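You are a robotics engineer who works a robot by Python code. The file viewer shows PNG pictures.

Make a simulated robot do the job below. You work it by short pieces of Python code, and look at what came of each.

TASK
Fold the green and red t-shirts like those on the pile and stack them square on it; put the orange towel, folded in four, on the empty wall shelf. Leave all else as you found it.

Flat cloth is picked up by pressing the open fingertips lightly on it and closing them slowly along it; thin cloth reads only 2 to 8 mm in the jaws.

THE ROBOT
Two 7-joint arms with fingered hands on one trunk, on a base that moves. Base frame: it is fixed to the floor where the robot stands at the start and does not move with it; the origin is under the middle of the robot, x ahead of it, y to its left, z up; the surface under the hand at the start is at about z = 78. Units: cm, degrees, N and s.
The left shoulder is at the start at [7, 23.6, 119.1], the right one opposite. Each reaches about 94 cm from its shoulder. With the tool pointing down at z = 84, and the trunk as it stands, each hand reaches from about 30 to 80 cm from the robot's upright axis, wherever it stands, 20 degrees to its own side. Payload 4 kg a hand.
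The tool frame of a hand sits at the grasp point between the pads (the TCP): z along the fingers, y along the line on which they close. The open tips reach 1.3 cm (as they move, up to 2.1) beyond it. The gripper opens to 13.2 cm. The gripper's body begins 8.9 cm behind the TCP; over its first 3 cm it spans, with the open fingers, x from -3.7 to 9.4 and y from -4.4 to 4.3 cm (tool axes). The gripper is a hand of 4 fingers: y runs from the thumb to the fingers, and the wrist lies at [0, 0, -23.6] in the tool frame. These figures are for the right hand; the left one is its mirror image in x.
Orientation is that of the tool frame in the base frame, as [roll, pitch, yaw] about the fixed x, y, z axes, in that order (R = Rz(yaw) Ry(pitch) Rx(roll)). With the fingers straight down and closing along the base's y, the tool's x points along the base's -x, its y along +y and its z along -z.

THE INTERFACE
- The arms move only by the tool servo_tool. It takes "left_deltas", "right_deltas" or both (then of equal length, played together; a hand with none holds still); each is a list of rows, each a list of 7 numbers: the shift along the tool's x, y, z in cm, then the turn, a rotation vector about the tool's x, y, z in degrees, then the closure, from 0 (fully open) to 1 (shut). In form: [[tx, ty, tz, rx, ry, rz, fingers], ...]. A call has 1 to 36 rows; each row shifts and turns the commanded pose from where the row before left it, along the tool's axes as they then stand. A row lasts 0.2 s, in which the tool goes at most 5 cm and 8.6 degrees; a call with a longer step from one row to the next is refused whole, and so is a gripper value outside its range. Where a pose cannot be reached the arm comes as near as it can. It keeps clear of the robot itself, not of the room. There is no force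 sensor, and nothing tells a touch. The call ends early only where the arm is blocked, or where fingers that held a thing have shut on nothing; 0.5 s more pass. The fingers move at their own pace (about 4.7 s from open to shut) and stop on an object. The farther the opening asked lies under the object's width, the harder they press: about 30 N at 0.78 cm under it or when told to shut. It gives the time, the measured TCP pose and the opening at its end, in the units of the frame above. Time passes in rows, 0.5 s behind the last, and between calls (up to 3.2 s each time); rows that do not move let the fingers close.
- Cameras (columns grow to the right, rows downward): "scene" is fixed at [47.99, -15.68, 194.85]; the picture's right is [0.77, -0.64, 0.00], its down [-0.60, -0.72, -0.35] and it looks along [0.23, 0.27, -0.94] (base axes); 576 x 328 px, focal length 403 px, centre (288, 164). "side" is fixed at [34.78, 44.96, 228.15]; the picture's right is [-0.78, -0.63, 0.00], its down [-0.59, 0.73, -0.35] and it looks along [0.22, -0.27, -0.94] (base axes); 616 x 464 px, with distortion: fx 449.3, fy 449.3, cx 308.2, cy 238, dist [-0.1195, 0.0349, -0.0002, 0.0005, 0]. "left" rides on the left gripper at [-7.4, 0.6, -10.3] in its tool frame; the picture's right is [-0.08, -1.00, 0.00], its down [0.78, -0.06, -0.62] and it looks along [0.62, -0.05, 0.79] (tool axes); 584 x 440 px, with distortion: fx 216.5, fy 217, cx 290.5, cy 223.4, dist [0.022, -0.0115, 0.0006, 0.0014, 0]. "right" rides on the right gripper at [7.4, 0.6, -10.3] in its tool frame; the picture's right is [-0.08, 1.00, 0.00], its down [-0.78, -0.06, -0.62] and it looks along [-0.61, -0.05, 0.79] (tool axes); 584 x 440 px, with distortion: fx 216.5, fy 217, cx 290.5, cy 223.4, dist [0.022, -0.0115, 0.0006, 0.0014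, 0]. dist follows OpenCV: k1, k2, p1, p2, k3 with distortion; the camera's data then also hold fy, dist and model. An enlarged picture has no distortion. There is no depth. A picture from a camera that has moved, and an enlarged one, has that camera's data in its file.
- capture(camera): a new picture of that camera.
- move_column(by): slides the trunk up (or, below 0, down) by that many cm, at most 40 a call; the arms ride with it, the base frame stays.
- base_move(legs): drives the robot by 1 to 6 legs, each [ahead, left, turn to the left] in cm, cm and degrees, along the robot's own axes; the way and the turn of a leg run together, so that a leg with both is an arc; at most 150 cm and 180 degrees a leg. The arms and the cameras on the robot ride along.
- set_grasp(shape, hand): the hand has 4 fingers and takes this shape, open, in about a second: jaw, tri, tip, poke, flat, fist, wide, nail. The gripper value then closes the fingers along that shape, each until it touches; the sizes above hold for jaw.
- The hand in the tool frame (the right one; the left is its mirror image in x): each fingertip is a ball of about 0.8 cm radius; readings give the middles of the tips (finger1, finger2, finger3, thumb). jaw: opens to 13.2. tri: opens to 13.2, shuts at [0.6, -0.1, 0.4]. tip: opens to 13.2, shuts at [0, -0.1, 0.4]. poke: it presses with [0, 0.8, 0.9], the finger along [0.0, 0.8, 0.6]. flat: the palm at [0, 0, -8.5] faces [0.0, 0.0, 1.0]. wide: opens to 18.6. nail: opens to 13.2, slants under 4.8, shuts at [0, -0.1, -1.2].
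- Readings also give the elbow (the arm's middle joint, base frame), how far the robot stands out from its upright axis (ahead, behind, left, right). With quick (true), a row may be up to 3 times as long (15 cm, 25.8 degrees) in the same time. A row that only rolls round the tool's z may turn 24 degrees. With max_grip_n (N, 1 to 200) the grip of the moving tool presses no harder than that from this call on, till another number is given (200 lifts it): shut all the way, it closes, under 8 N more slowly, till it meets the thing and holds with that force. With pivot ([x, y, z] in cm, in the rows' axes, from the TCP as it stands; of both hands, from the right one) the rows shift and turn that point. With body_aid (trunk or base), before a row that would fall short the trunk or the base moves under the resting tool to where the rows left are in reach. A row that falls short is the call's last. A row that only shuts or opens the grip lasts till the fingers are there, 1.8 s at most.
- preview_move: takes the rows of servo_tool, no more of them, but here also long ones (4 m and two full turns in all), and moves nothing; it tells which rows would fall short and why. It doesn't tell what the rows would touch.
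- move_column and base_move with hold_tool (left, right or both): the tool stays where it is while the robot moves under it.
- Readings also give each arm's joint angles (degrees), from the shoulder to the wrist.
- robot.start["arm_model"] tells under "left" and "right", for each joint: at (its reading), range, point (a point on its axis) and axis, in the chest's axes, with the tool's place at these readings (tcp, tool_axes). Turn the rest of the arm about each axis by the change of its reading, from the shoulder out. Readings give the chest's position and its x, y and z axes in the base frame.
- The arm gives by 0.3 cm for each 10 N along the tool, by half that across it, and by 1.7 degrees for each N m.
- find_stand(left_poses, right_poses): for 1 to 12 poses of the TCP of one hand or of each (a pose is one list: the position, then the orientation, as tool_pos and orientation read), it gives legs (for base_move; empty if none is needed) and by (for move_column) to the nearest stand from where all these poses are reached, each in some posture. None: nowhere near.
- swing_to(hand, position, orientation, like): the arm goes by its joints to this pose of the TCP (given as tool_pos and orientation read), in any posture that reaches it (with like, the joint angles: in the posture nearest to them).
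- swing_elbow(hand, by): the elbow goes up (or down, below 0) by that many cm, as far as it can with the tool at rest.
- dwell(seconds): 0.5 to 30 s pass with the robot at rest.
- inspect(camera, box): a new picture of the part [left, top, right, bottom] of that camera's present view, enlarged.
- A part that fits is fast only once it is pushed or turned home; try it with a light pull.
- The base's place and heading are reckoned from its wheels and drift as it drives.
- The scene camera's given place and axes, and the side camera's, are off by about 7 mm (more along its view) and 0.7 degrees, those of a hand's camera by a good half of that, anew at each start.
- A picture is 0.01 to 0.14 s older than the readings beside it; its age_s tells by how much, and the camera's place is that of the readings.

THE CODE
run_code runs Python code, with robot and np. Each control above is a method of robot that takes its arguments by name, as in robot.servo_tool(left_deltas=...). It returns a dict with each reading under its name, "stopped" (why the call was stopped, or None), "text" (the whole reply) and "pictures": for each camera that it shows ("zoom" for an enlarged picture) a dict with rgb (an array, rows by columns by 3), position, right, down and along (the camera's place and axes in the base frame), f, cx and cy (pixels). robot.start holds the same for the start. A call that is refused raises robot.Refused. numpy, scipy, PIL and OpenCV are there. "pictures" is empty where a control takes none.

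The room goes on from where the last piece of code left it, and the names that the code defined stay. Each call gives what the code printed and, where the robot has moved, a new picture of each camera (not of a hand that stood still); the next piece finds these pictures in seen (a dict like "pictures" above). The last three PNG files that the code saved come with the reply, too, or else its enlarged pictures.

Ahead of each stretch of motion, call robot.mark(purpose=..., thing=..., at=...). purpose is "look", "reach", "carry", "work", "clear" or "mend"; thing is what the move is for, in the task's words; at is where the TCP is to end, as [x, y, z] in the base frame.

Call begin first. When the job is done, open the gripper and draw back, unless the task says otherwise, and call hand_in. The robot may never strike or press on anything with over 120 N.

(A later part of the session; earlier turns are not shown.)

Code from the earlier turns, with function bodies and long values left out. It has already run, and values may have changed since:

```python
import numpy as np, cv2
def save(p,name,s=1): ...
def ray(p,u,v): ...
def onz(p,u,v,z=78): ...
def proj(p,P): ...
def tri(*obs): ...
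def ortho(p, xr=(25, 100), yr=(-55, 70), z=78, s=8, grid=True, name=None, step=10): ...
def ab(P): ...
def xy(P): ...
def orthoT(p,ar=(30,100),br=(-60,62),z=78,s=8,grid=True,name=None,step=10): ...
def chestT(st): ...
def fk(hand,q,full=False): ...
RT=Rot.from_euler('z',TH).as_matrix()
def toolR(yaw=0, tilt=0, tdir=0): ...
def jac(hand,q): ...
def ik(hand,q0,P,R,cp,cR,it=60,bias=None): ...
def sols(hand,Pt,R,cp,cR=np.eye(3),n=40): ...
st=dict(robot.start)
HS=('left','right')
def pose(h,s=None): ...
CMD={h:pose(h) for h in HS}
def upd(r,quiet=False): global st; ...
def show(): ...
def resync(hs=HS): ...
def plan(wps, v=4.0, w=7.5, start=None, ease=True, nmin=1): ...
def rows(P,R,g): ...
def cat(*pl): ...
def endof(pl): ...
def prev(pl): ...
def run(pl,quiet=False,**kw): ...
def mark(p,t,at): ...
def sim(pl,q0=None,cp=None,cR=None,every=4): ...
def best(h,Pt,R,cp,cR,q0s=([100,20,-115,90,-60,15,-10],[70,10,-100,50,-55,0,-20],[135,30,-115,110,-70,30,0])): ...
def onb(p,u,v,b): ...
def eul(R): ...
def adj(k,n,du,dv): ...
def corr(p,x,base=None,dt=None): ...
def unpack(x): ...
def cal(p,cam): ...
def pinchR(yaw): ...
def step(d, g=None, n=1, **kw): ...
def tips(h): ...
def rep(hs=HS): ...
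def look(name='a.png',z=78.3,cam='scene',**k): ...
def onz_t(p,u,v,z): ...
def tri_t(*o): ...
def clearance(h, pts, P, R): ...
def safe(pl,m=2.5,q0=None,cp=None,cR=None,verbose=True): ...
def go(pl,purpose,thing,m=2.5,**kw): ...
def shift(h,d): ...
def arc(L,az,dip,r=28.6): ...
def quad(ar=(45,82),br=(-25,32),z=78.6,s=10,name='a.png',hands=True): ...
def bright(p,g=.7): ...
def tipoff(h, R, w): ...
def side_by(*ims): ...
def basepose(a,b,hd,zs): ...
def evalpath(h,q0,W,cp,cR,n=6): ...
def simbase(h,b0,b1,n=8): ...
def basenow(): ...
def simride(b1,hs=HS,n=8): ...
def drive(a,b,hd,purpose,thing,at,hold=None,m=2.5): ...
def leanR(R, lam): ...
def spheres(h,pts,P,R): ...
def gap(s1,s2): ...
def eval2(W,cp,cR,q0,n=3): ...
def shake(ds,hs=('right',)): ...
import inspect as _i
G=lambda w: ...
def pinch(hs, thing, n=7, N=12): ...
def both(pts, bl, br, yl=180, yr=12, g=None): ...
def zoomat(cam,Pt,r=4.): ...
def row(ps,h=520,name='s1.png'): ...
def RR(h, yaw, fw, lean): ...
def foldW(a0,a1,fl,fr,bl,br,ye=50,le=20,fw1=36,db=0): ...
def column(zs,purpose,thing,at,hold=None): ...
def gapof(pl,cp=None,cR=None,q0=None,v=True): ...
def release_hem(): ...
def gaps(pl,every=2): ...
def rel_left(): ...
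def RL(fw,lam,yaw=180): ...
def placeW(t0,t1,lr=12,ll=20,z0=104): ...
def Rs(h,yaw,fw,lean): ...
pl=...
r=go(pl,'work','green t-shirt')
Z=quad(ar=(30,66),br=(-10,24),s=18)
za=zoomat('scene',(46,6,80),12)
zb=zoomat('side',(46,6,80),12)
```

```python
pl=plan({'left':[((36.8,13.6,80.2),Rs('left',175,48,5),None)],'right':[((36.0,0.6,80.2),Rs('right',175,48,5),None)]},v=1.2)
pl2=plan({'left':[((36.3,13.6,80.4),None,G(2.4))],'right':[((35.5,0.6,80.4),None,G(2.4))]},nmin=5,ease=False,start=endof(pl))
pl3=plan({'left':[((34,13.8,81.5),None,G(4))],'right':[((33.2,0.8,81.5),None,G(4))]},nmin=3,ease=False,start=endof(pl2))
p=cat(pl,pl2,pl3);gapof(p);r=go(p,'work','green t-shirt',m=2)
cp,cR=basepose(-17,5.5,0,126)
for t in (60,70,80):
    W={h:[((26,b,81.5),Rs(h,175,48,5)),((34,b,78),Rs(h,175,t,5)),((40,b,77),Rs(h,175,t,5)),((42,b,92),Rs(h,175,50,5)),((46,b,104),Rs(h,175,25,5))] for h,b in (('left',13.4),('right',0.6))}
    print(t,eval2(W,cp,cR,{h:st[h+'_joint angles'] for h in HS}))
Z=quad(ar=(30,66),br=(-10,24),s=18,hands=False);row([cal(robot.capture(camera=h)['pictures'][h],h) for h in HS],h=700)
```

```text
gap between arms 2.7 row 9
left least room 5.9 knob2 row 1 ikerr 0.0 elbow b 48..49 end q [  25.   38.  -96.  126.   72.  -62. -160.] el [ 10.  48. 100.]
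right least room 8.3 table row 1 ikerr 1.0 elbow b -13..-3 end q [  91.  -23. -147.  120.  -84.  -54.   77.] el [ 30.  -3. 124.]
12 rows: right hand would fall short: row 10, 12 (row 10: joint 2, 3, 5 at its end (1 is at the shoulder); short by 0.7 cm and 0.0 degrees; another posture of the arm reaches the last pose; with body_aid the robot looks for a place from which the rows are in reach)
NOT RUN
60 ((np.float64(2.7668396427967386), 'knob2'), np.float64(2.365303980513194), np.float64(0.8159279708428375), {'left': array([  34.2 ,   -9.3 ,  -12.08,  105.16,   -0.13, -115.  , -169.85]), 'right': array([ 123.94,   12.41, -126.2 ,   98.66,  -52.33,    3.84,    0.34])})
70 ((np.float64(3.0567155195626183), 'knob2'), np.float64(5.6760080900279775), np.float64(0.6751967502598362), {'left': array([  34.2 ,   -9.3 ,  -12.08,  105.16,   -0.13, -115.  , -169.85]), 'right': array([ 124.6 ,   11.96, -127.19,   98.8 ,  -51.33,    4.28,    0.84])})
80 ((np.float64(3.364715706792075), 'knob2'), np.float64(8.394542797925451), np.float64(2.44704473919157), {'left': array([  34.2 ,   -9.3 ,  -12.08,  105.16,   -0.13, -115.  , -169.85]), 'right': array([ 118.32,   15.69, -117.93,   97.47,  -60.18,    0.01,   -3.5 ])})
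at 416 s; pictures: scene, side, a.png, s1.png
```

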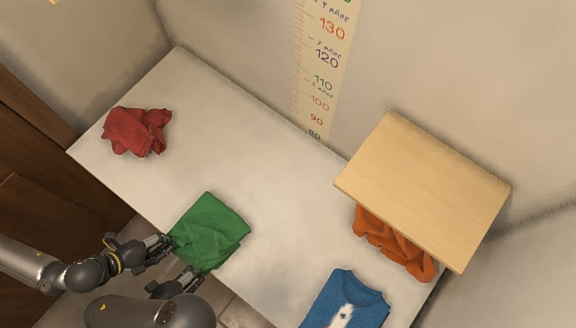

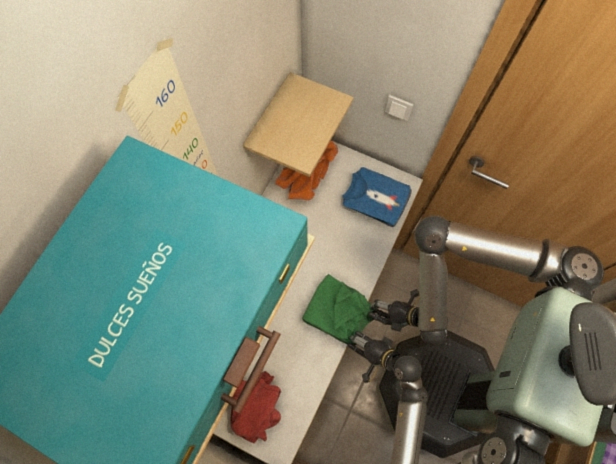

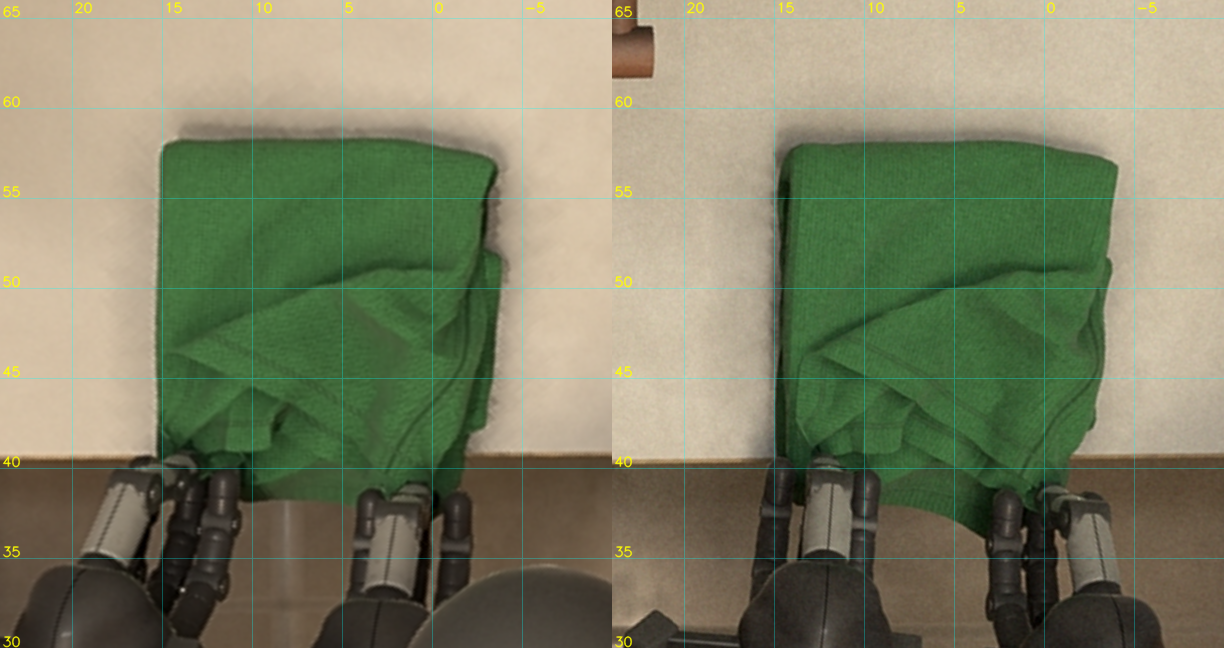

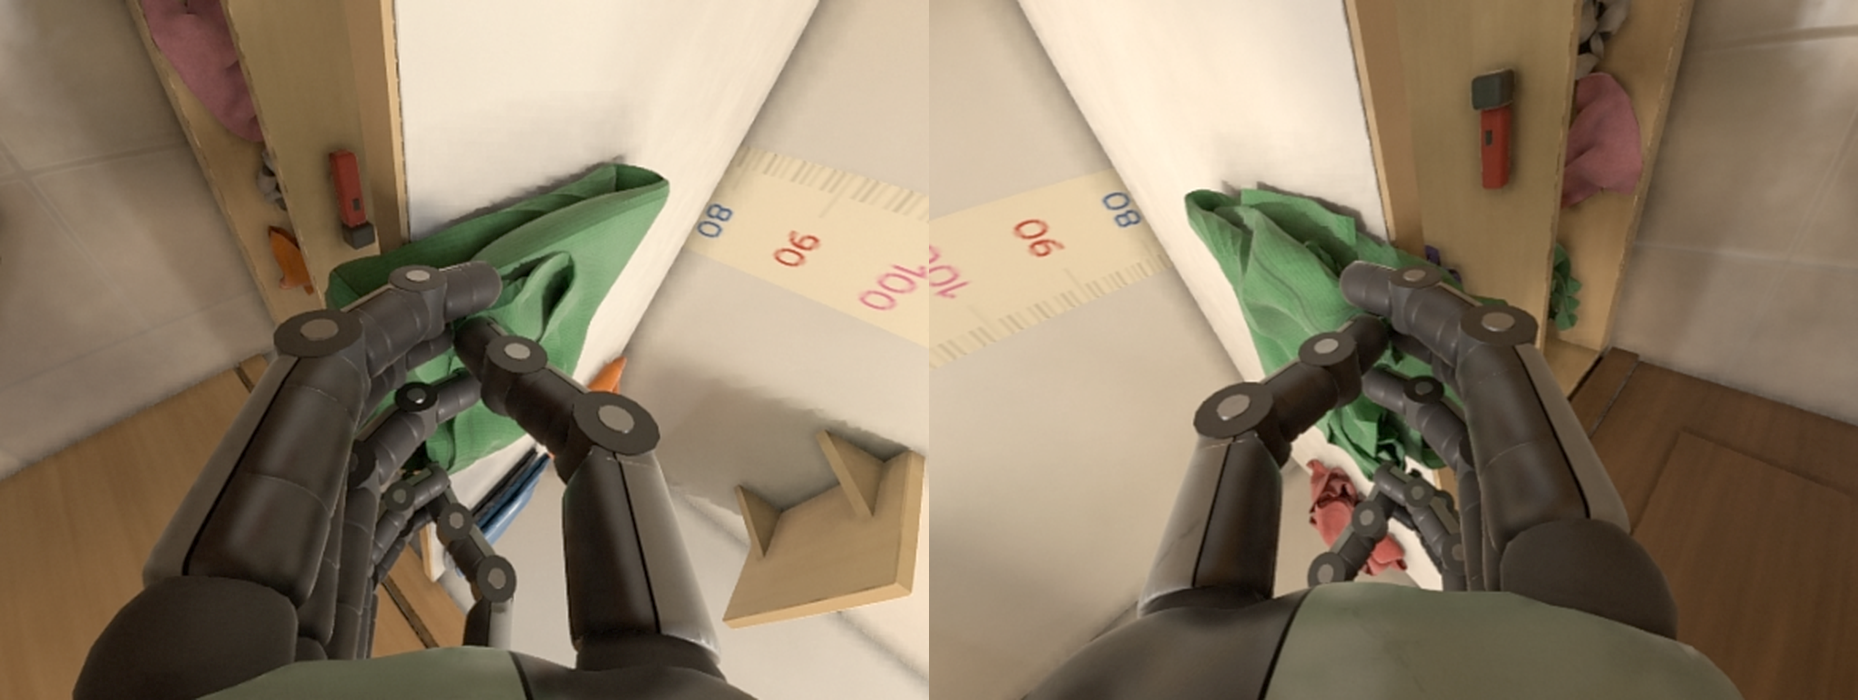

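```python
qo={'left':np.array([80,20,-115,90,-55,-30,-10]),'right':np.array([80,20,-115,90,-55,-30,-10])}
for a in (-16,-20):
  for zs in (126,136,145):
    cp,cR=basepose(a,5.5,0,zs)
    for t in (50,60,70):
        W={h:[((38,b,82),Rs(h,175,45,5)),((34,b,79),Rs(h,175,t,5)),((41,b,77),Rs(h,175,t,5)),((42,b,92),Rs(h,175,45,5)),((44,b,104),Rs(h,175,25,5))] for h,b in (('left',13.4),('right',0.6))}
        o=eval2(W,cp,cR,qo);q,e,pts=ik('right',qo['right'],xy(np.array([34,.6,79.])),Rs('right',175,t,5),cp,cR)
        print(a,zs,t,o[0],round(o[1],2),round(o[2],1),q.round(0),ab(pts[3]).round(0))
b0=basenow();simbase('left',b0,np.array([-20,5.5,0,126]));simbase('right',b0,np.array([-20,5.5,0,126]))
```

```text
-16 126 50 (np.float64(2.5263442670247995), 'table') 0.02 5.6 [  70.   15. -117.  108.  -66.  -78.    8.] [ 23. -25. 113.]
-16 126 60 (np.float64(2.6544662906396503), 'table') 0.02 5.5 [  66.   14. -120.  105.  -61.  -92.    5.] [ 22. -24. 111.]
-16 126 70 (np.float64(2.814173448178267), 'table') 0.02 4.8 [  65.   10. -127.  101.  -54. -102.    5.] [ 22. -22. 110.]
-16 136 50 (np.float64(2.5263442670247995), 'table') 0.02 5.6 [  70.    7. -138.   94.  -27.  -73.  -11.] [ 23. -21. 122.]
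-16 136 60 (np.float64(2.6544662906396503), 'table') 0.01 5.5 [  67.    2. -144.   90.  -25.  -83.   -7.] [ 22. -17. 120.]
-16 136 70 (np.float64(2.814173448178267), 'table') 1.21 5.3 [  62.   -3. -147.   82.  -32.  -92.    3.] [ 20. -14. 117.]
-16 145 50 (np.float64(2.5263442670247995), 'table') 0.02 5.6 [  60.    0. -147.   75.  -11.  -66.  -17.] [ 20. -17. 125.]
-16 145 60 (np.float64(2.6544662906396503), 'table') 0.01 5.5 [  49.    3. -147.   66.   30.  -72.  -57.] [ 15. -19. 120.]
-16 145 70 (np.float64(2.814173448178267), 'table') 0.01 5.3 [  50.   -5. -147.   64.  -12.  -85.  -16.] [ 16. -12. 121.]
-20 126 50 (np.float64(2.5263442670247995), 'table') 0.01 5.6 [  77.   14. -123.  104.  -51.  -71.   -2.] [ 20. -24. 117.]
-20 126 60 (np.float64(2.6544662906396503), 'table') 0.01 5.5 [  75.   11. -128.  102.  -47.  -83.   -1.] [ 20. -22. 115.]
-20 126 70 (np.float64(2.814173448178267), 'table') 0.01 5.3 [  72.    6. -134.   98.  -43.  -94.    1.] [ 19. -20. 113.]
-20 136 50 (np.float64(2.5263442670247995), 'table') 0.02 5.6 [  71.    7. -138.   90.  -22.  -67.  -16.] [ 19. -21. 123.]
-20 136 60 (np.float64(2.6544662906396503), 'table') 0.02 5.5 [  69.    1. -145.   86.  -19.  -77.  -11.] [ 19. -17. 121.]
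-20 136 70 (np.float64(2.814173448178267), 'table') 1.16 5.3 [  63.   -7. -147.   76.  -45.  -85.   16.] [ 17. -14. 118.]
-20 145 50 (np.float64(2.5263442670247995), 'table') 0.02 5.6 [  60.    1. -145.   70.   -9.  -61.  -21.] [ 16. -17. 126.]
-20 145 60 (np.float64(2.6544662906396503), 'table') 0.02 5.5 [  52.    1. -147.   63.   13.  -69.  -40.] [ 13. -17. 122.]
-20 145 70 (np.float64(2.814173448178267), 'table') 0.02 5.3 [  38.   -0. -144.   44.   44.  -65.  -69.] [  6. -16. 116.]
left held: room 2.8 knob2 err 0.0 [  18.   29.  -47.  108.   -8.  -63. -121.] [-1. 44. 97.]
right held: room 8.4 table err 0.0 [  96.    3. -138.  104.  -48.  -49.   14.] [ 22. -18. 127.]
at 416 s; pictures: none, as the robot has not moved
```

```python
ok=drive(-19,3,0,'work','green t-shirt',pose('left')[0],hold='both');show()
if ok:
    upd(robot.swing_elbow(hand='left',by=20),True);resync(['left']);show()
    pl=plan({'left':[((36.8,13.6,80.2),Rs('left',175,48,5),None)],'right':[((36.0,0.6,80.2),Rs('right',175,48,5),None)]},v=1.2)
    pl2=plan({'left':[((36.3,13.6,80.4),None,G(2.4))],'right':[((35.5,0.6,80.4),None,G(2.4))]},nmin=5,ease=False,start=endof(pl))
    pl3=plan({'left':[((33,13.8,81),Rs('left',175,54,5),G(4.5)),((31.5,13.8,78.5),Rs('left',175,66,5),G(8))],'right':[((32.3,0.8,81),Rs('right',175,54,5),G(4.5)),((31,0.8,78.5),Rs('right',175,66,5),G(8))]},nmin=10,ease=False,start=endof(pl2))
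    p=cat(pl,pl2,pl3);gapof(p);r=go(p,'work','green t-shirt',m=2)
    Z=quad(ar=(30,66),br=(-10,24),s=18,hands=False);HP=[cal(robot.capture(camera=h)['pictures'][h],h) for h in HS];row(HP,h=700)
```

```text
left held: room 2.8 knob2 err 0.0 [  17.   33.  -46.  111.  -11.  -61. -117.] [-1. 44. 98.]
right held: room 8.4 table err 0.0 [  94.   -0. -135.  102.  -53.  -49.   18.] [ 23. -18. 127.]
base [-19.5    2.88  -0.2  126.16]
left P [38.72 13.4  82.01] cmd [38.72 13.4  82.01] z [ 0.69 -0.14 -0.71] y [-0.71  0.03 -0.7 ] w 0.0 q [  16.   34.  -46.  112.   -9.  -62. -119.] el [-2. 44. 98.]
right P [37.52  0.57 82.01] cmd [37.52  0.57 82.01] z [ 0.71  0.01 -0.71] y [-0.7   0.09 -0.7 ] w 0.0 q [  95.   -0. -135.  103.  -53.  -49.   19.] el [ 22. -18. 127.]
t 418.5 chest [-19.06, -0.91, 126.16] base [-19.68, -1.2, 11.7] out [60.0, 29.0, 49.0, 30.0]
left P [38.63 13.46 82.04] cmd [38.63 13.46 82.04] z [ 0.69 -0.14 -0.71] y [-0.71  0.03 -0.7 ] w 0.0 q [  75.   39. -114.  111.  -20.  -56.  -54.] el [ 15.  46. 118.]
right P [37.47  0.57 82.04] cmd [37.52  0.57 82.01] z [ 0.71  0.01 -0.71] y [-0.7   0.09 -0.71] w 0.0 q [  95.   -0. -135.  103.  -54.  -49.   19.] el [ 23. -18. 127.]
t 420.9 chest [-19.04, -0.88, 126.14] base [-19.67, -1.19, 11.7] out [60.0, 29.0, 51.0, 30.0]
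gap between arms 1.9 row 15
left least room 7.7 table row 2 ikerr 0.0 elbow b 40..46 end q [  56.   28. -139.  104.   84.  -56. -127.] el [ 13.  41. 106.]
right least room 8.5 table row 2 ikerr 3.4 elbow b -18..-6 end q [  82.  -23. -147.   95.  -84.  -56.   62.] el [ 18.  -6. 119.]
19 rows: right hand would fall short: row 16, 17, 18, 19 (row 16: joint 3, 5 at its end (1 is at the shoulder); short by 0.4 cm and 2.0 degrees; another posture of the arm reaches the last pose; with body_aid the robot looks for a place from which the rows are in reach)
NOT RUN
at 421 s; pictures: scene, right, left, side, a.png, s1.png
```

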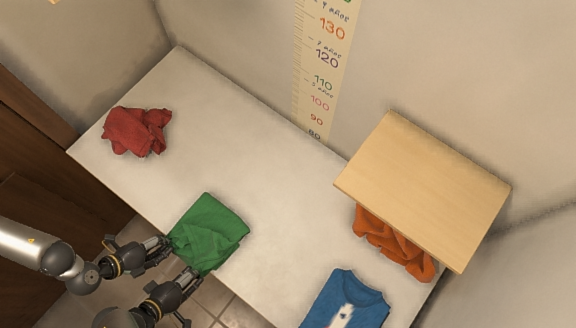

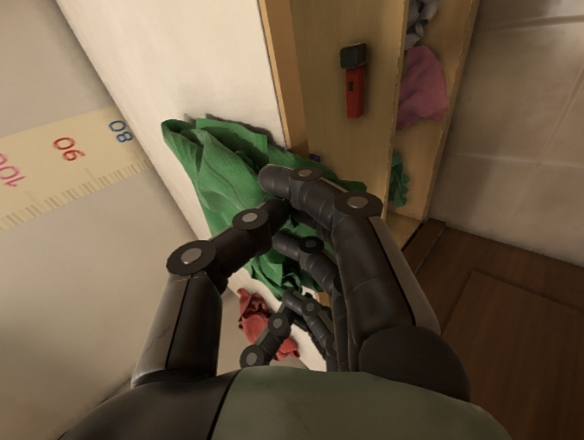

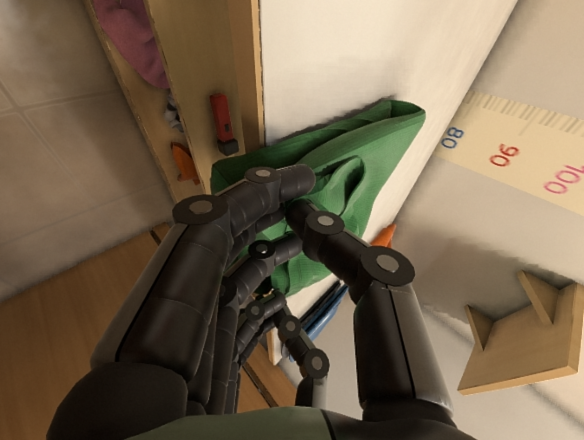

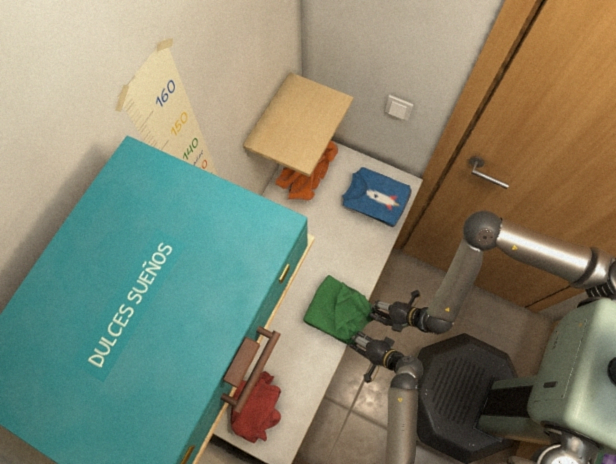

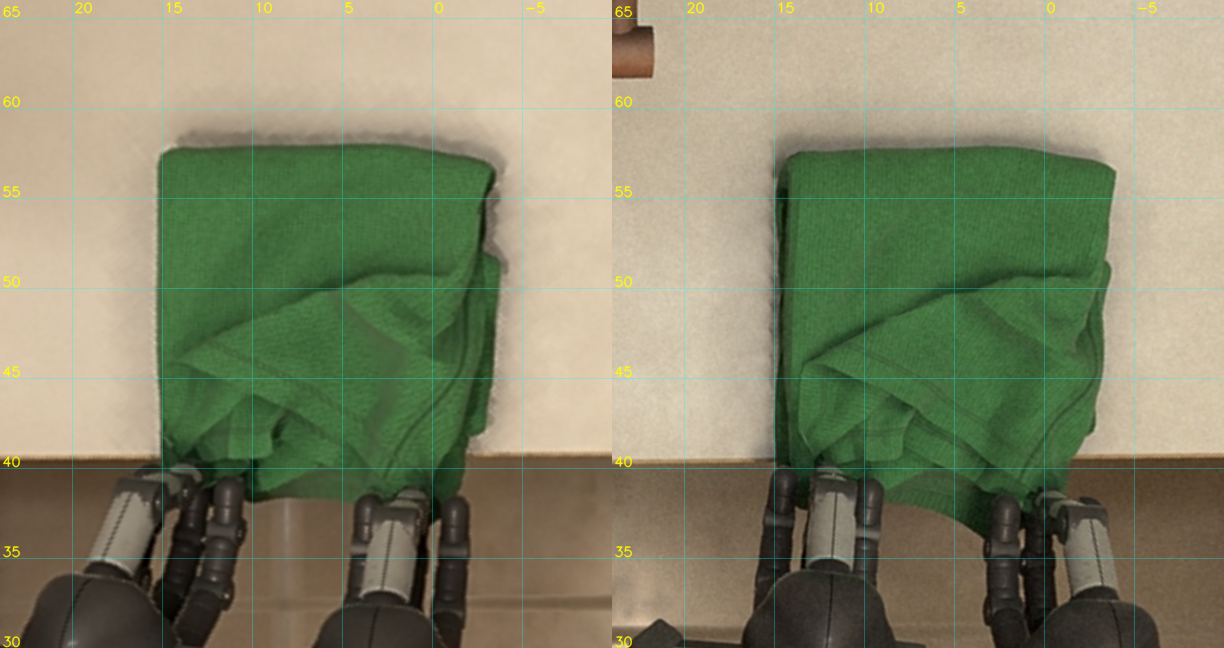

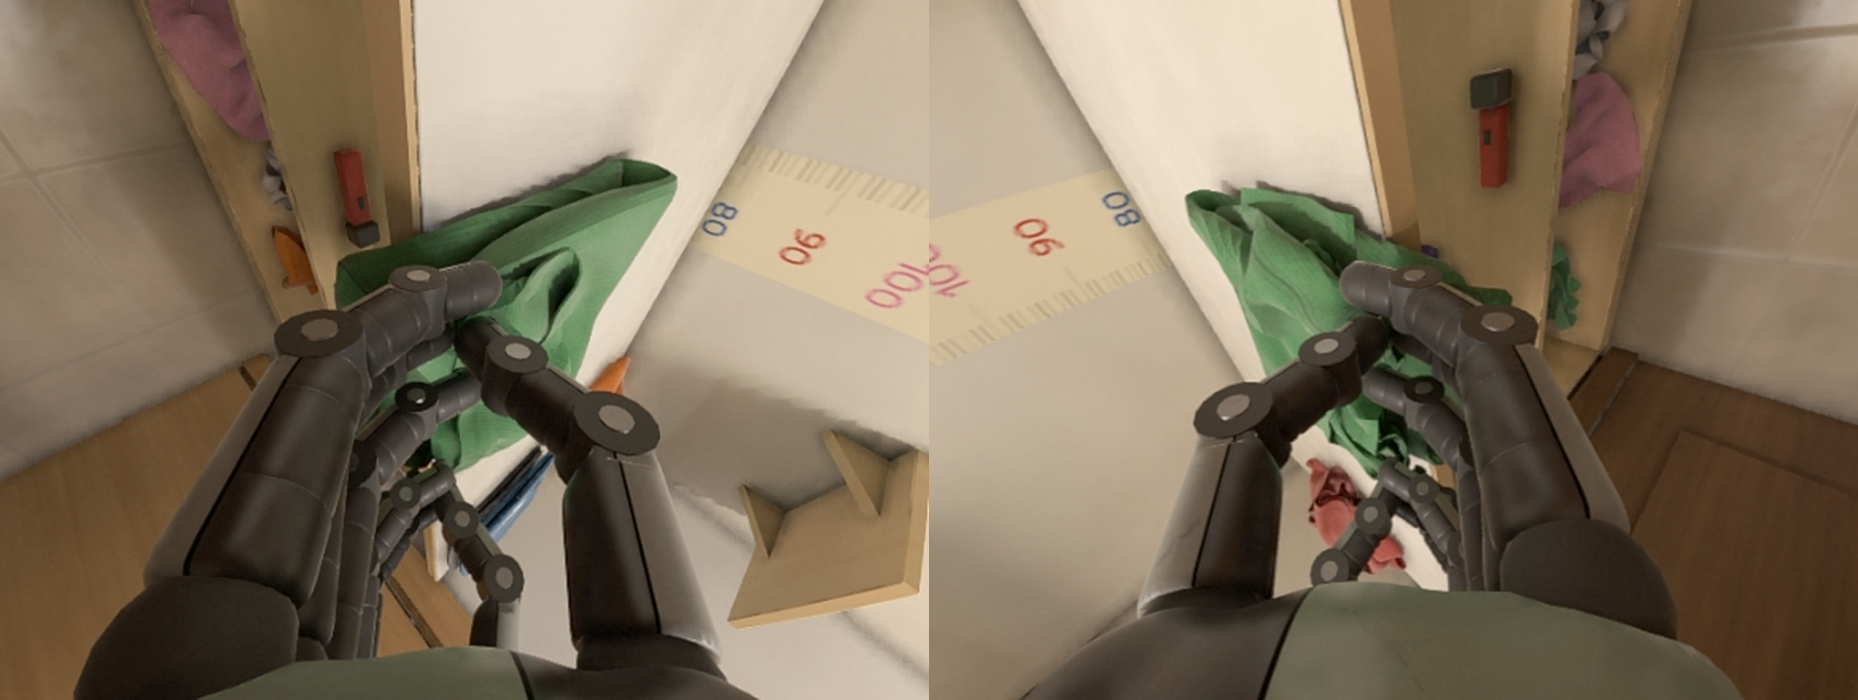

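```python
def relgrab(t,ll,lr):
    pl=plan({'left':[((36.8,13.6,80.2),Rs('left',175,47,(5+ll)/2),None)],'right':[((36.0,0.6,80.2),Rs('right',175,47,(5+lr)/2),None)]},v=1.2)
    pl2=plan({'left':[((36.3,13.6,80.4),None,G(2.4))],'right':[((35.5,0.6,80.4),None,G(2.4))]},nmin=5,ease=False,start=endof(pl))
    pl3=plan({'left':[((33.5,13.8,81),Rs('left',175,50,ll),G(4.5)),((33,13.8,78.5),Rs('left',175,t,ll),G(8.5))],'right':[((32.8,0.8,81),Rs('right',175,50,lr),G(4.5)),((32.5,0.8,78.5),Rs('right',175,t,lr),G(8.5))]},nmin=11,ease=False,start=endof(pl2))
    return cat(pl,pl2,pl3)
for t,ll,lr in ((56,12,5),(56,15,10),(62,15,12),(62,18,18)):
    p=relgrab(t,ll,lr);print(t,ll,lr);gapof(p);safe(p);prev(p)
```

```text
56 12 5
gap between arms 5.9 row 1
left least room 7.7 table row 2 ikerr 0.0 elbow b 45..48 end q [  70.   36. -141.  111.   49.  -54.  -93.] el [ 15.  45. 114.]
right least room 8.5 table row 2 ikerr 0.0 elbow b -18..-14 end q [  79.   -8. -137.   98.  -79.  -69.   44.] el [ 21. -14. 117.]
20 rows: every row is in reach
56 15 10
gap between arms 5.9 row 1
left least room 7.6 table row 3 ikerr 0.0 elbow b 46..49 end q [  67.   39. -137.  111.   47.  -49.  -94.] el [ 13.  47. 113.]
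right least room 8.5 table row 2 ikerr 0.0 elbow b -18..-17 end q [  80.   -3. -137.  102.  -65.  -74.   32.] el [ 22. -17. 118.]
20 rows: every row is in reach
62 15 12
gap between arms 6.0 row 1
left least room 7.6 table row 3 ikerr 0.0 elbow b 45..49 end q [  63.   36. -139.  107.   62.  -47. -104.] el [ 13.  45. 111.]
right least room 8.5 table row 2 ikerr 0.0 elbow b -19..-18 end q [  75.   -0. -136.  100.  -64.  -85.   29.] el [ 21. -18. 115.]
20 rows: every row is in reach
62 18 18
gap between arms 6.0 row 1
left least room 7.0 leftwall row 13 ikerr 0.0 elbow b 46..50 end q [  61.   38. -136.  107.   59.  -42. -102.] el [ 12.  46. 110.]
right least room 8.4 table row 3 ikerr 0.0 elbow b -19..-15 end q [  81.   -6. -147.  102.  -54.  -83.   35.] el [ 21. -15. 118.]
20 rows: every row is in reach
at 421 s; pictures: scene, side
```

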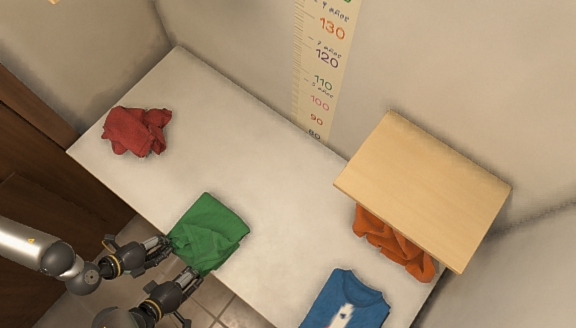

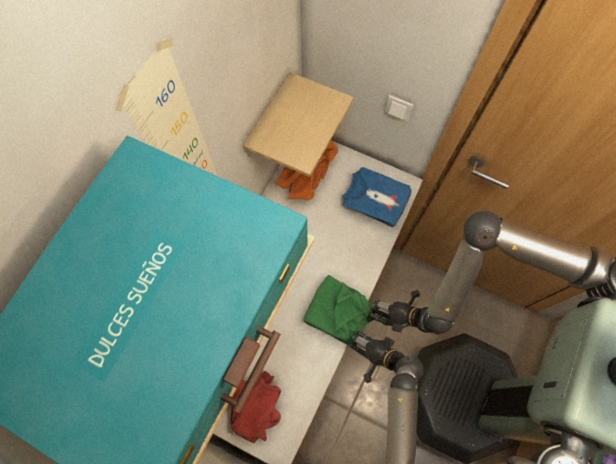

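```python
p=relgrab(58,10,8);gapof(p);r=go(p,'work','green t-shirt')
Z=quad(ar=(30,66),br=(-10,24),s=18,hands=False);HP=[cal(robot.capture(camera=h)['pictures'][h],h) for h in HS];row(HP,h=700);print(tips('left').round(1),tips('right').round(1))
```

```text
gap between arms 5.9 row 1
left least room 7.7 table row 2 ikerr 0.0 elbow b 43..47 end q [  71.   31. -146.  110.   57.  -58.  -96.] el [ 16.  43. 114.]
right least room 8.5 table row 2 ikerr 0.0 elbow b -18..-16 end q [  77.   -4. -135.   99.  -77.  -75.   40.] el [ 21. -16. 116.]
20 rows: every row is in reach
left P [33.17 13.84 78.52] cmd [33.  13.8 78.5] z [ 0.83 -0.22 -0.52] y [-0.53 -0.03 -0.85] w 8.44 q [  57.   40. -126.  110.   52.  -52. -109.] el [ 10.  47. 109.]
right P [32.48  0.76 78.48] cmd [32.5  0.8 78.5] z [ 0.85  0.05 -0.52] y [-0.52  0.11 -0.85] w 8.35 q [  74.    4. -128.  101.  -67.  -82.   22.] el [ 21. -20. 114.]
t 426.3 chest [-19.1, -0.91, 126.12] base [-19.67, -1.19, 11.7] out [57.0, 29.0, 52.0, 31.0]
[[31.4 15.9 73.7]
 [30.9 13.6 74. ]
 [30.6 11.3 74.4]
 [36.2 13.9 82.7]] [[30.4 -1.  73.7]
 [30.4  1.3 74. ]
 [30.4  3.7 74.2]
 [35.5  0.2 82.6]]
at 426 s; pictures: scene, right, left, side, a.png, s1.png
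```

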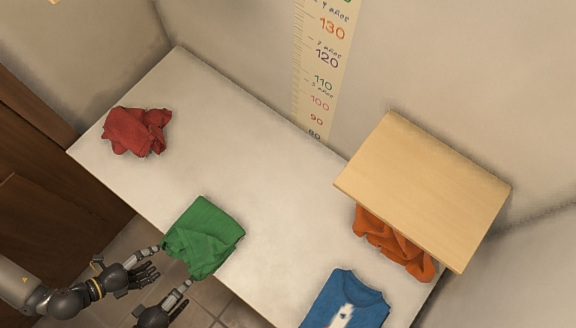

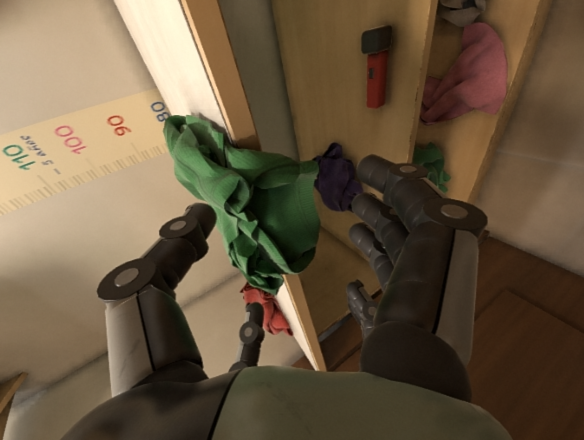

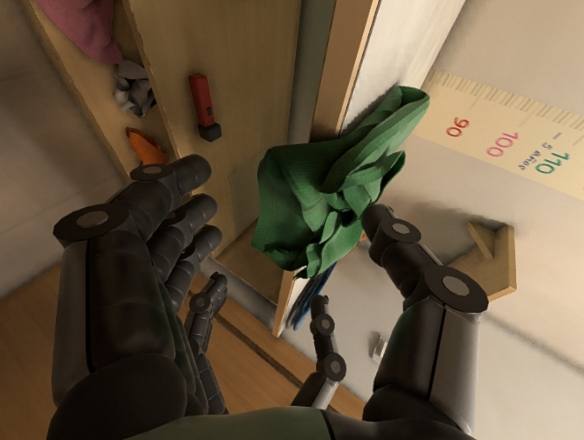

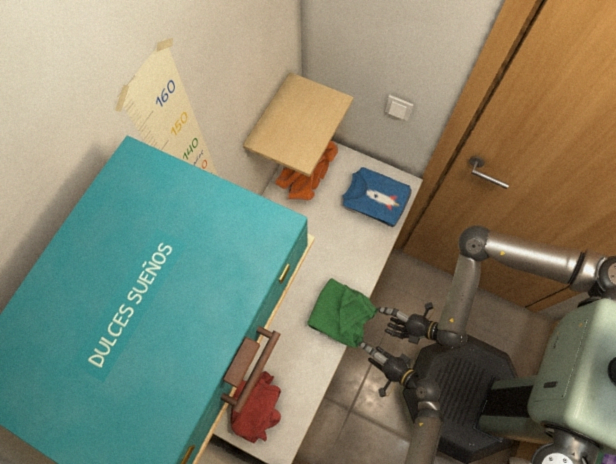

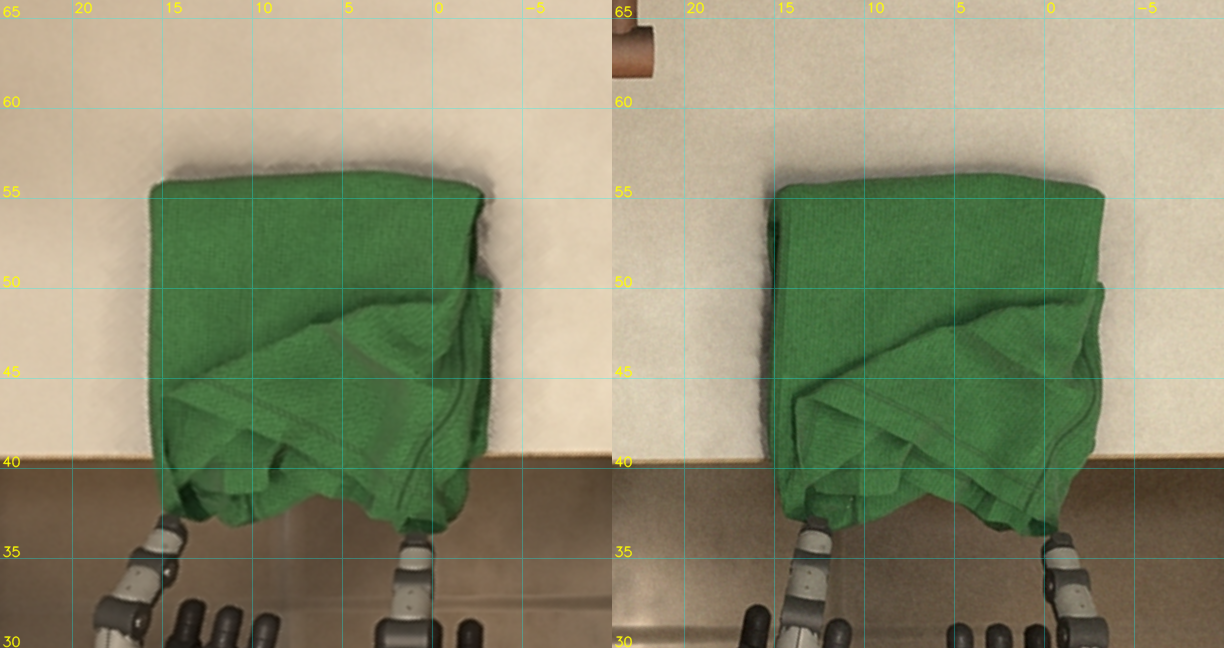

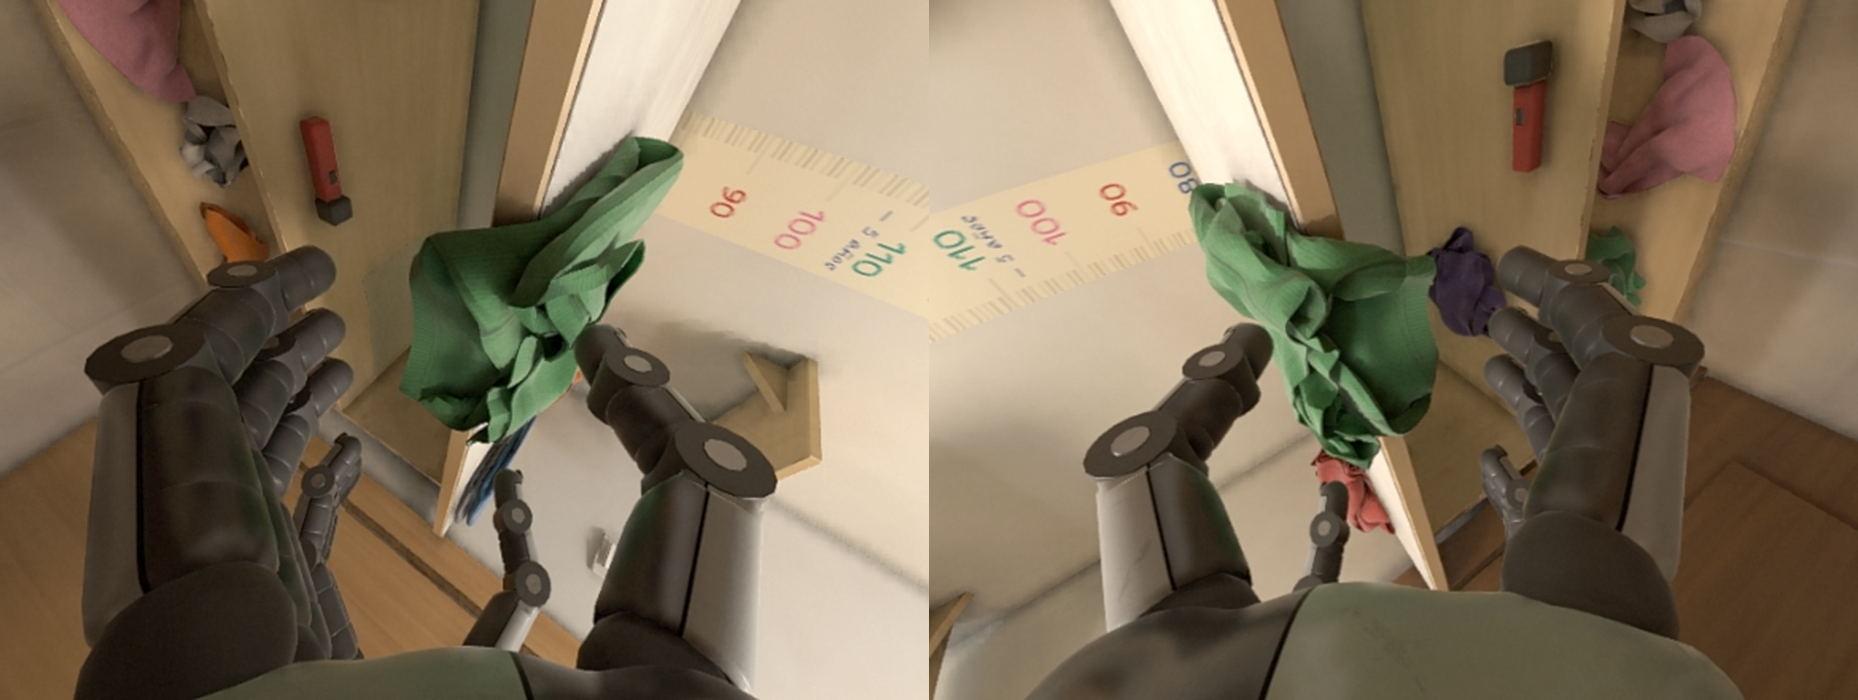

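```python
k=440/700
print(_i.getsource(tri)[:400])
for nm,ul,ur in (('neckL',(411,268),(503,400)),('neckR',(402,388),(503,257)),('shoulderL',(425,238),(470,434)),('hemR',(488,442),(365,320))):
    print(nm,tri_t((HP[0],ul[0]*k,ul[1]*k),(HP[1],ur[0]*k,ur[1]*k)))
zz=[zoomat('left',(38.5,10,76),7),zoomat('right',(38.5,3,76),7)];row(zz,h=700)
```

```text
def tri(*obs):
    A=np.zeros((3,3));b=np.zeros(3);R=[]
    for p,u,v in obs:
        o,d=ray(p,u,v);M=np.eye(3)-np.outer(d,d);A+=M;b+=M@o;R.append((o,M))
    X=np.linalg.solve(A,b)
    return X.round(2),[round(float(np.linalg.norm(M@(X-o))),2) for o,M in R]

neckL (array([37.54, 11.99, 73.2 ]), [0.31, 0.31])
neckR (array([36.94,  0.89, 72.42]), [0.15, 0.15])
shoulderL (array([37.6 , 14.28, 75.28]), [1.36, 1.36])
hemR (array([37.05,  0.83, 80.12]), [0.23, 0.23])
at 426 s; pictures: s1.png
```

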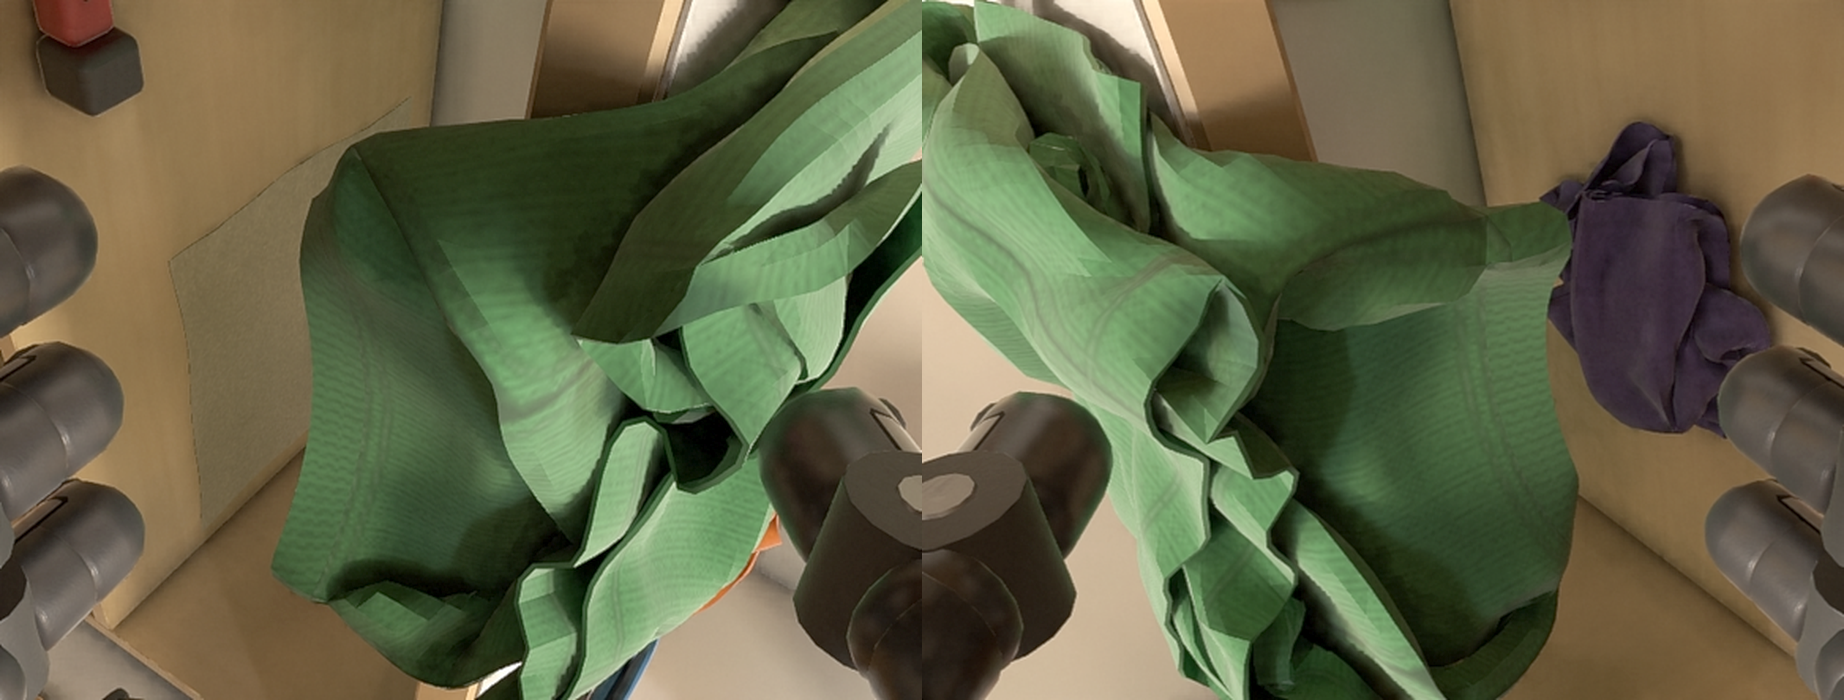

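```python
def tcpF(F,R,w): return np.array(F,float)-(RT.T@R)@np.array([0,w/2+.78,.5])
Rh={h:CMD[h][1] for h in HS};B={'left':13.0,'right':1.5}
def wpF(a,z,w): return {h:[(tcpF((a,B[h],z),Rh[h],w),None,G(w))] for h in HS}
p1=plan(wpF(32.5,71.2,13.1),nmin=9,ease=False)
p2=plan(wpF(38.9,71.2,13.1),v=2,start=endof(p1))
p=cat(p1,p2);gapof(p);r=go(p,'reach','green t-shirt',m=1.5)
HP=[cal(robot.capture(camera=h)['pictures'][h],h) for h in HS];row(HP,h=700);print(tips('left').round(1),tips('right').round(1))
```

```text
gap between arms 6.4 row 9
left least room 1.7 table row 14 ikerr 0.0 elbow b 45..47 end q [  60.   38. -117.   97.   27.  -46.  -90.] el [ 12.  45. 110.]
right least room 1.9 table row 14 ikerr 0.0 elbow b -20..-15 end q [  86.   -6. -147.   89.  -38.  -61.   13.] el [ 22. -15. 121.]
14 rows: every row is in reach
left P [42.61 13.35 77.65] cmd [42.42 13.36 77.64] z [ 0.83 -0.22 -0.52] y [-0.54 -0.03 -0.84] w 13.18 q [  59.   38. -114.   97.   27.  -46.  -92.] el [ 12.  46. 110.]
right P [42.27  0.63 77.64] cmd [42.31  0.67 77.66] z [ 0.86  0.05 -0.52] y [-0.52  0.11 -0.85] w 13.09 q [  84.   -1. -143.   90.  -33.  -65.    3.] el [ 22. -18. 120.]
t 430.1 chest [-19.04, -0.89, 126.15] base [-19.67, -1.19, 11.7] out [68.0, 29.0, 51.0, 30.0]
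[[39.5 15.3 70.8]
 [39.1 12.9 71.2]
 [38.8 10.8 71.5]
 [47.  13.5 83.9]] [[38.8 -0.8 70.9]
 [38.9  1.5 71.2]
 [39.   3.7 71.5]
 [46.5 -0.2 83.8]]
at 430 s; pictures: scene, right, left, side, s1.png
```

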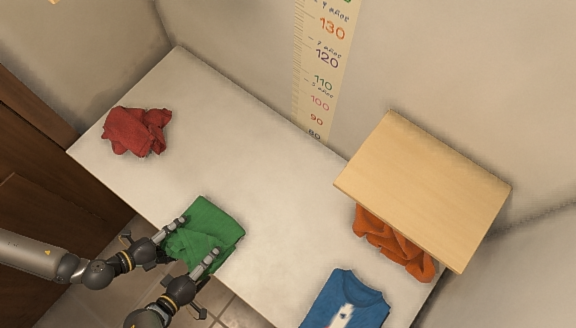

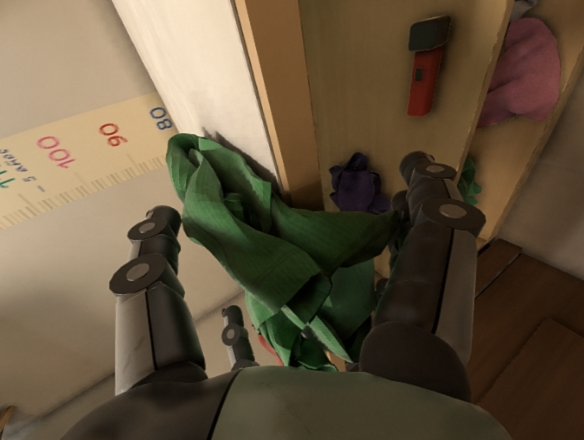

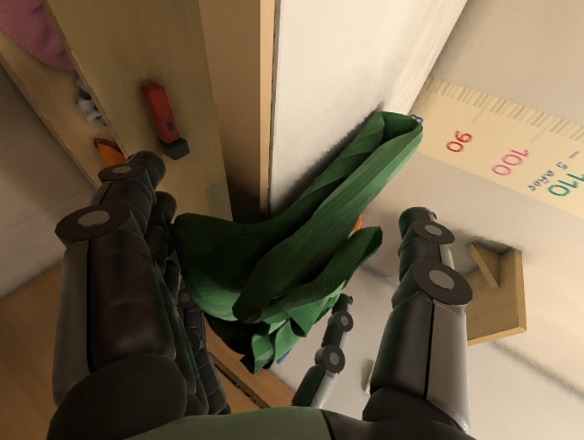

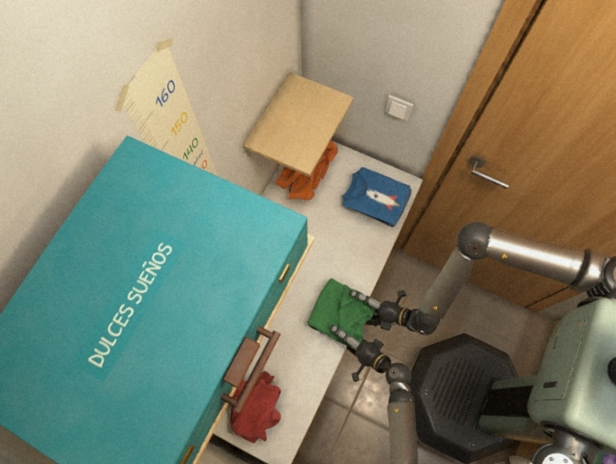

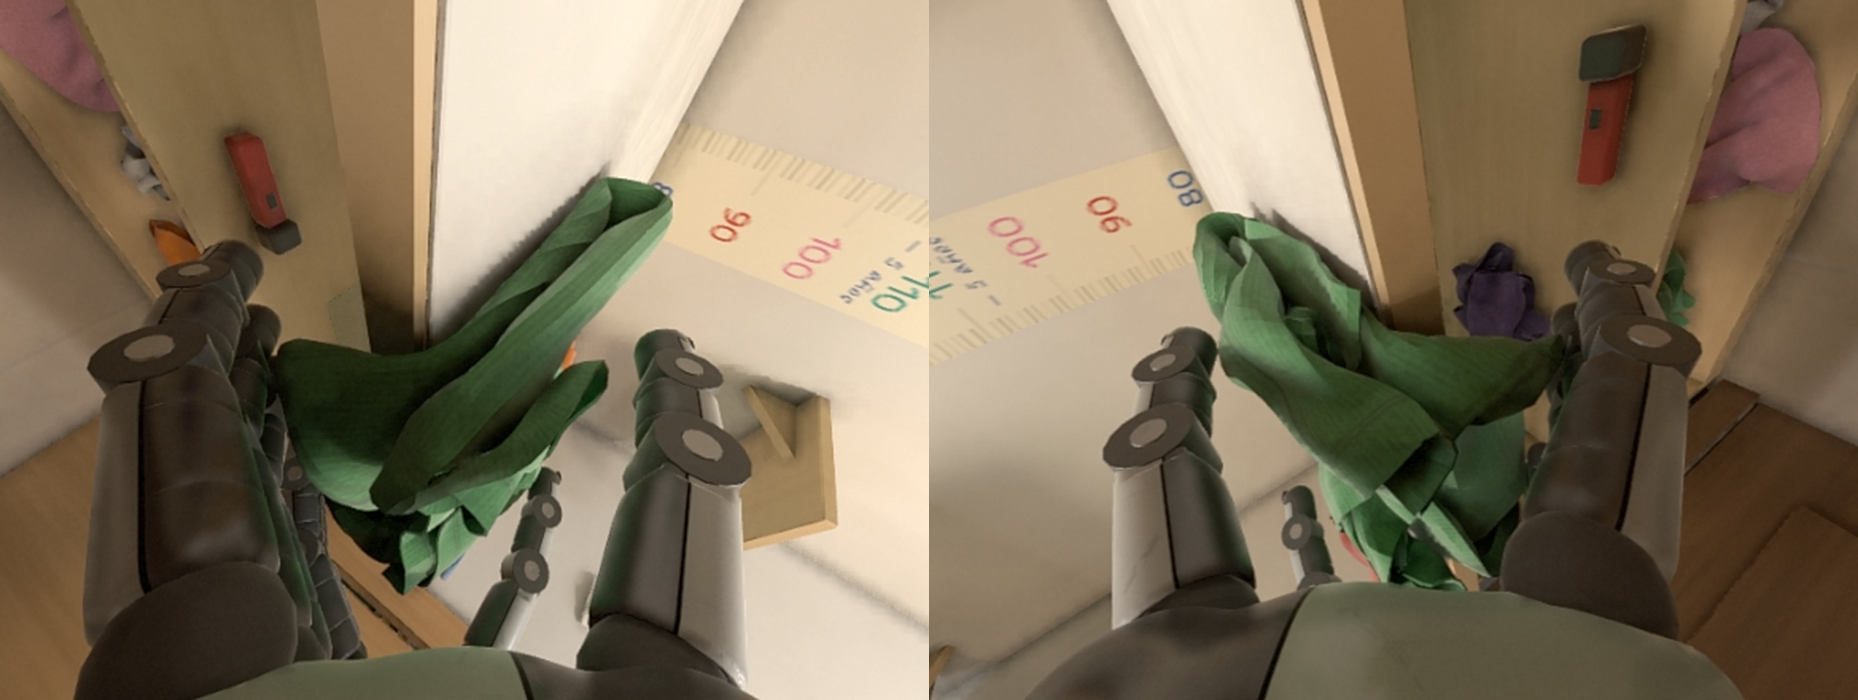

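```python
p1=plan(wpF(38.6,77.6,6.0),nmin=13,ease=False)
p2=plan(wpF(38.7,77.9,1.2),nmin=9,ease=False,start=endof(p1))
p=cat(p1,p2);gapof(p);r=go(p,'reach','green t-shirt',m=1.5,quiet=True,max_grip_n=12)
if r is not None:
    step({h:[0,0,0] for h in HS},g=1.0,n=1);step({h:[0,0,0] for h in HS},n=2);rep()
HP=[cal(robot.capture(camera=h)['pictures'][h],h) for h in HS];row(HP,h=700);print(tips('left').round(1),tips('right').round(1))
Z=quad(ar=(30,66),br=(-10,24),s=18,hands=False)
```

```text
gap between arms 5.5 row 22
left least room 1.9 table row 1 ikerr 0.0 elbow b 46..47 end q [  59.   40. -117.  105.   33.  -50.  -97.] el [ 11.  47. 110.]
right least room 2.2 table row 1 ikerr 0.0 elbow b -21..-18 end q [  82.    2. -135.   96.  -43.  -70.    5.] el [ 22. -20. 119.]
22 rows: every row is in reach
left [39.23 13.06 79.38] cmd [39.03 13.16 79.32] ori [-121.6, -8.2, -87.7] w 1.08 tipz [0.43 0.5  0.51 0.34] chest 126.14
right [38.87  1.21 79.43] cmd [39.    1.33 79.33] ori [-121.5, 6.7, -79.2] w 0.92 tipz [0.39 0.62 0.4  0.18] chest 126.14
[[39.4 15.2 78. ]
 [38.9 12.9 78. ]
 [38.7 10.7 78.6]
 [40.3 13.  80.4]] [[38.7 -0.9 78.3]
 [38.8  1.3 78.1]
 [38.9  3.6 78.9]
 [39.6  1.1 80.2]]
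at 437 s; pictures: scene, right, left, side, s1.png, a.png
```

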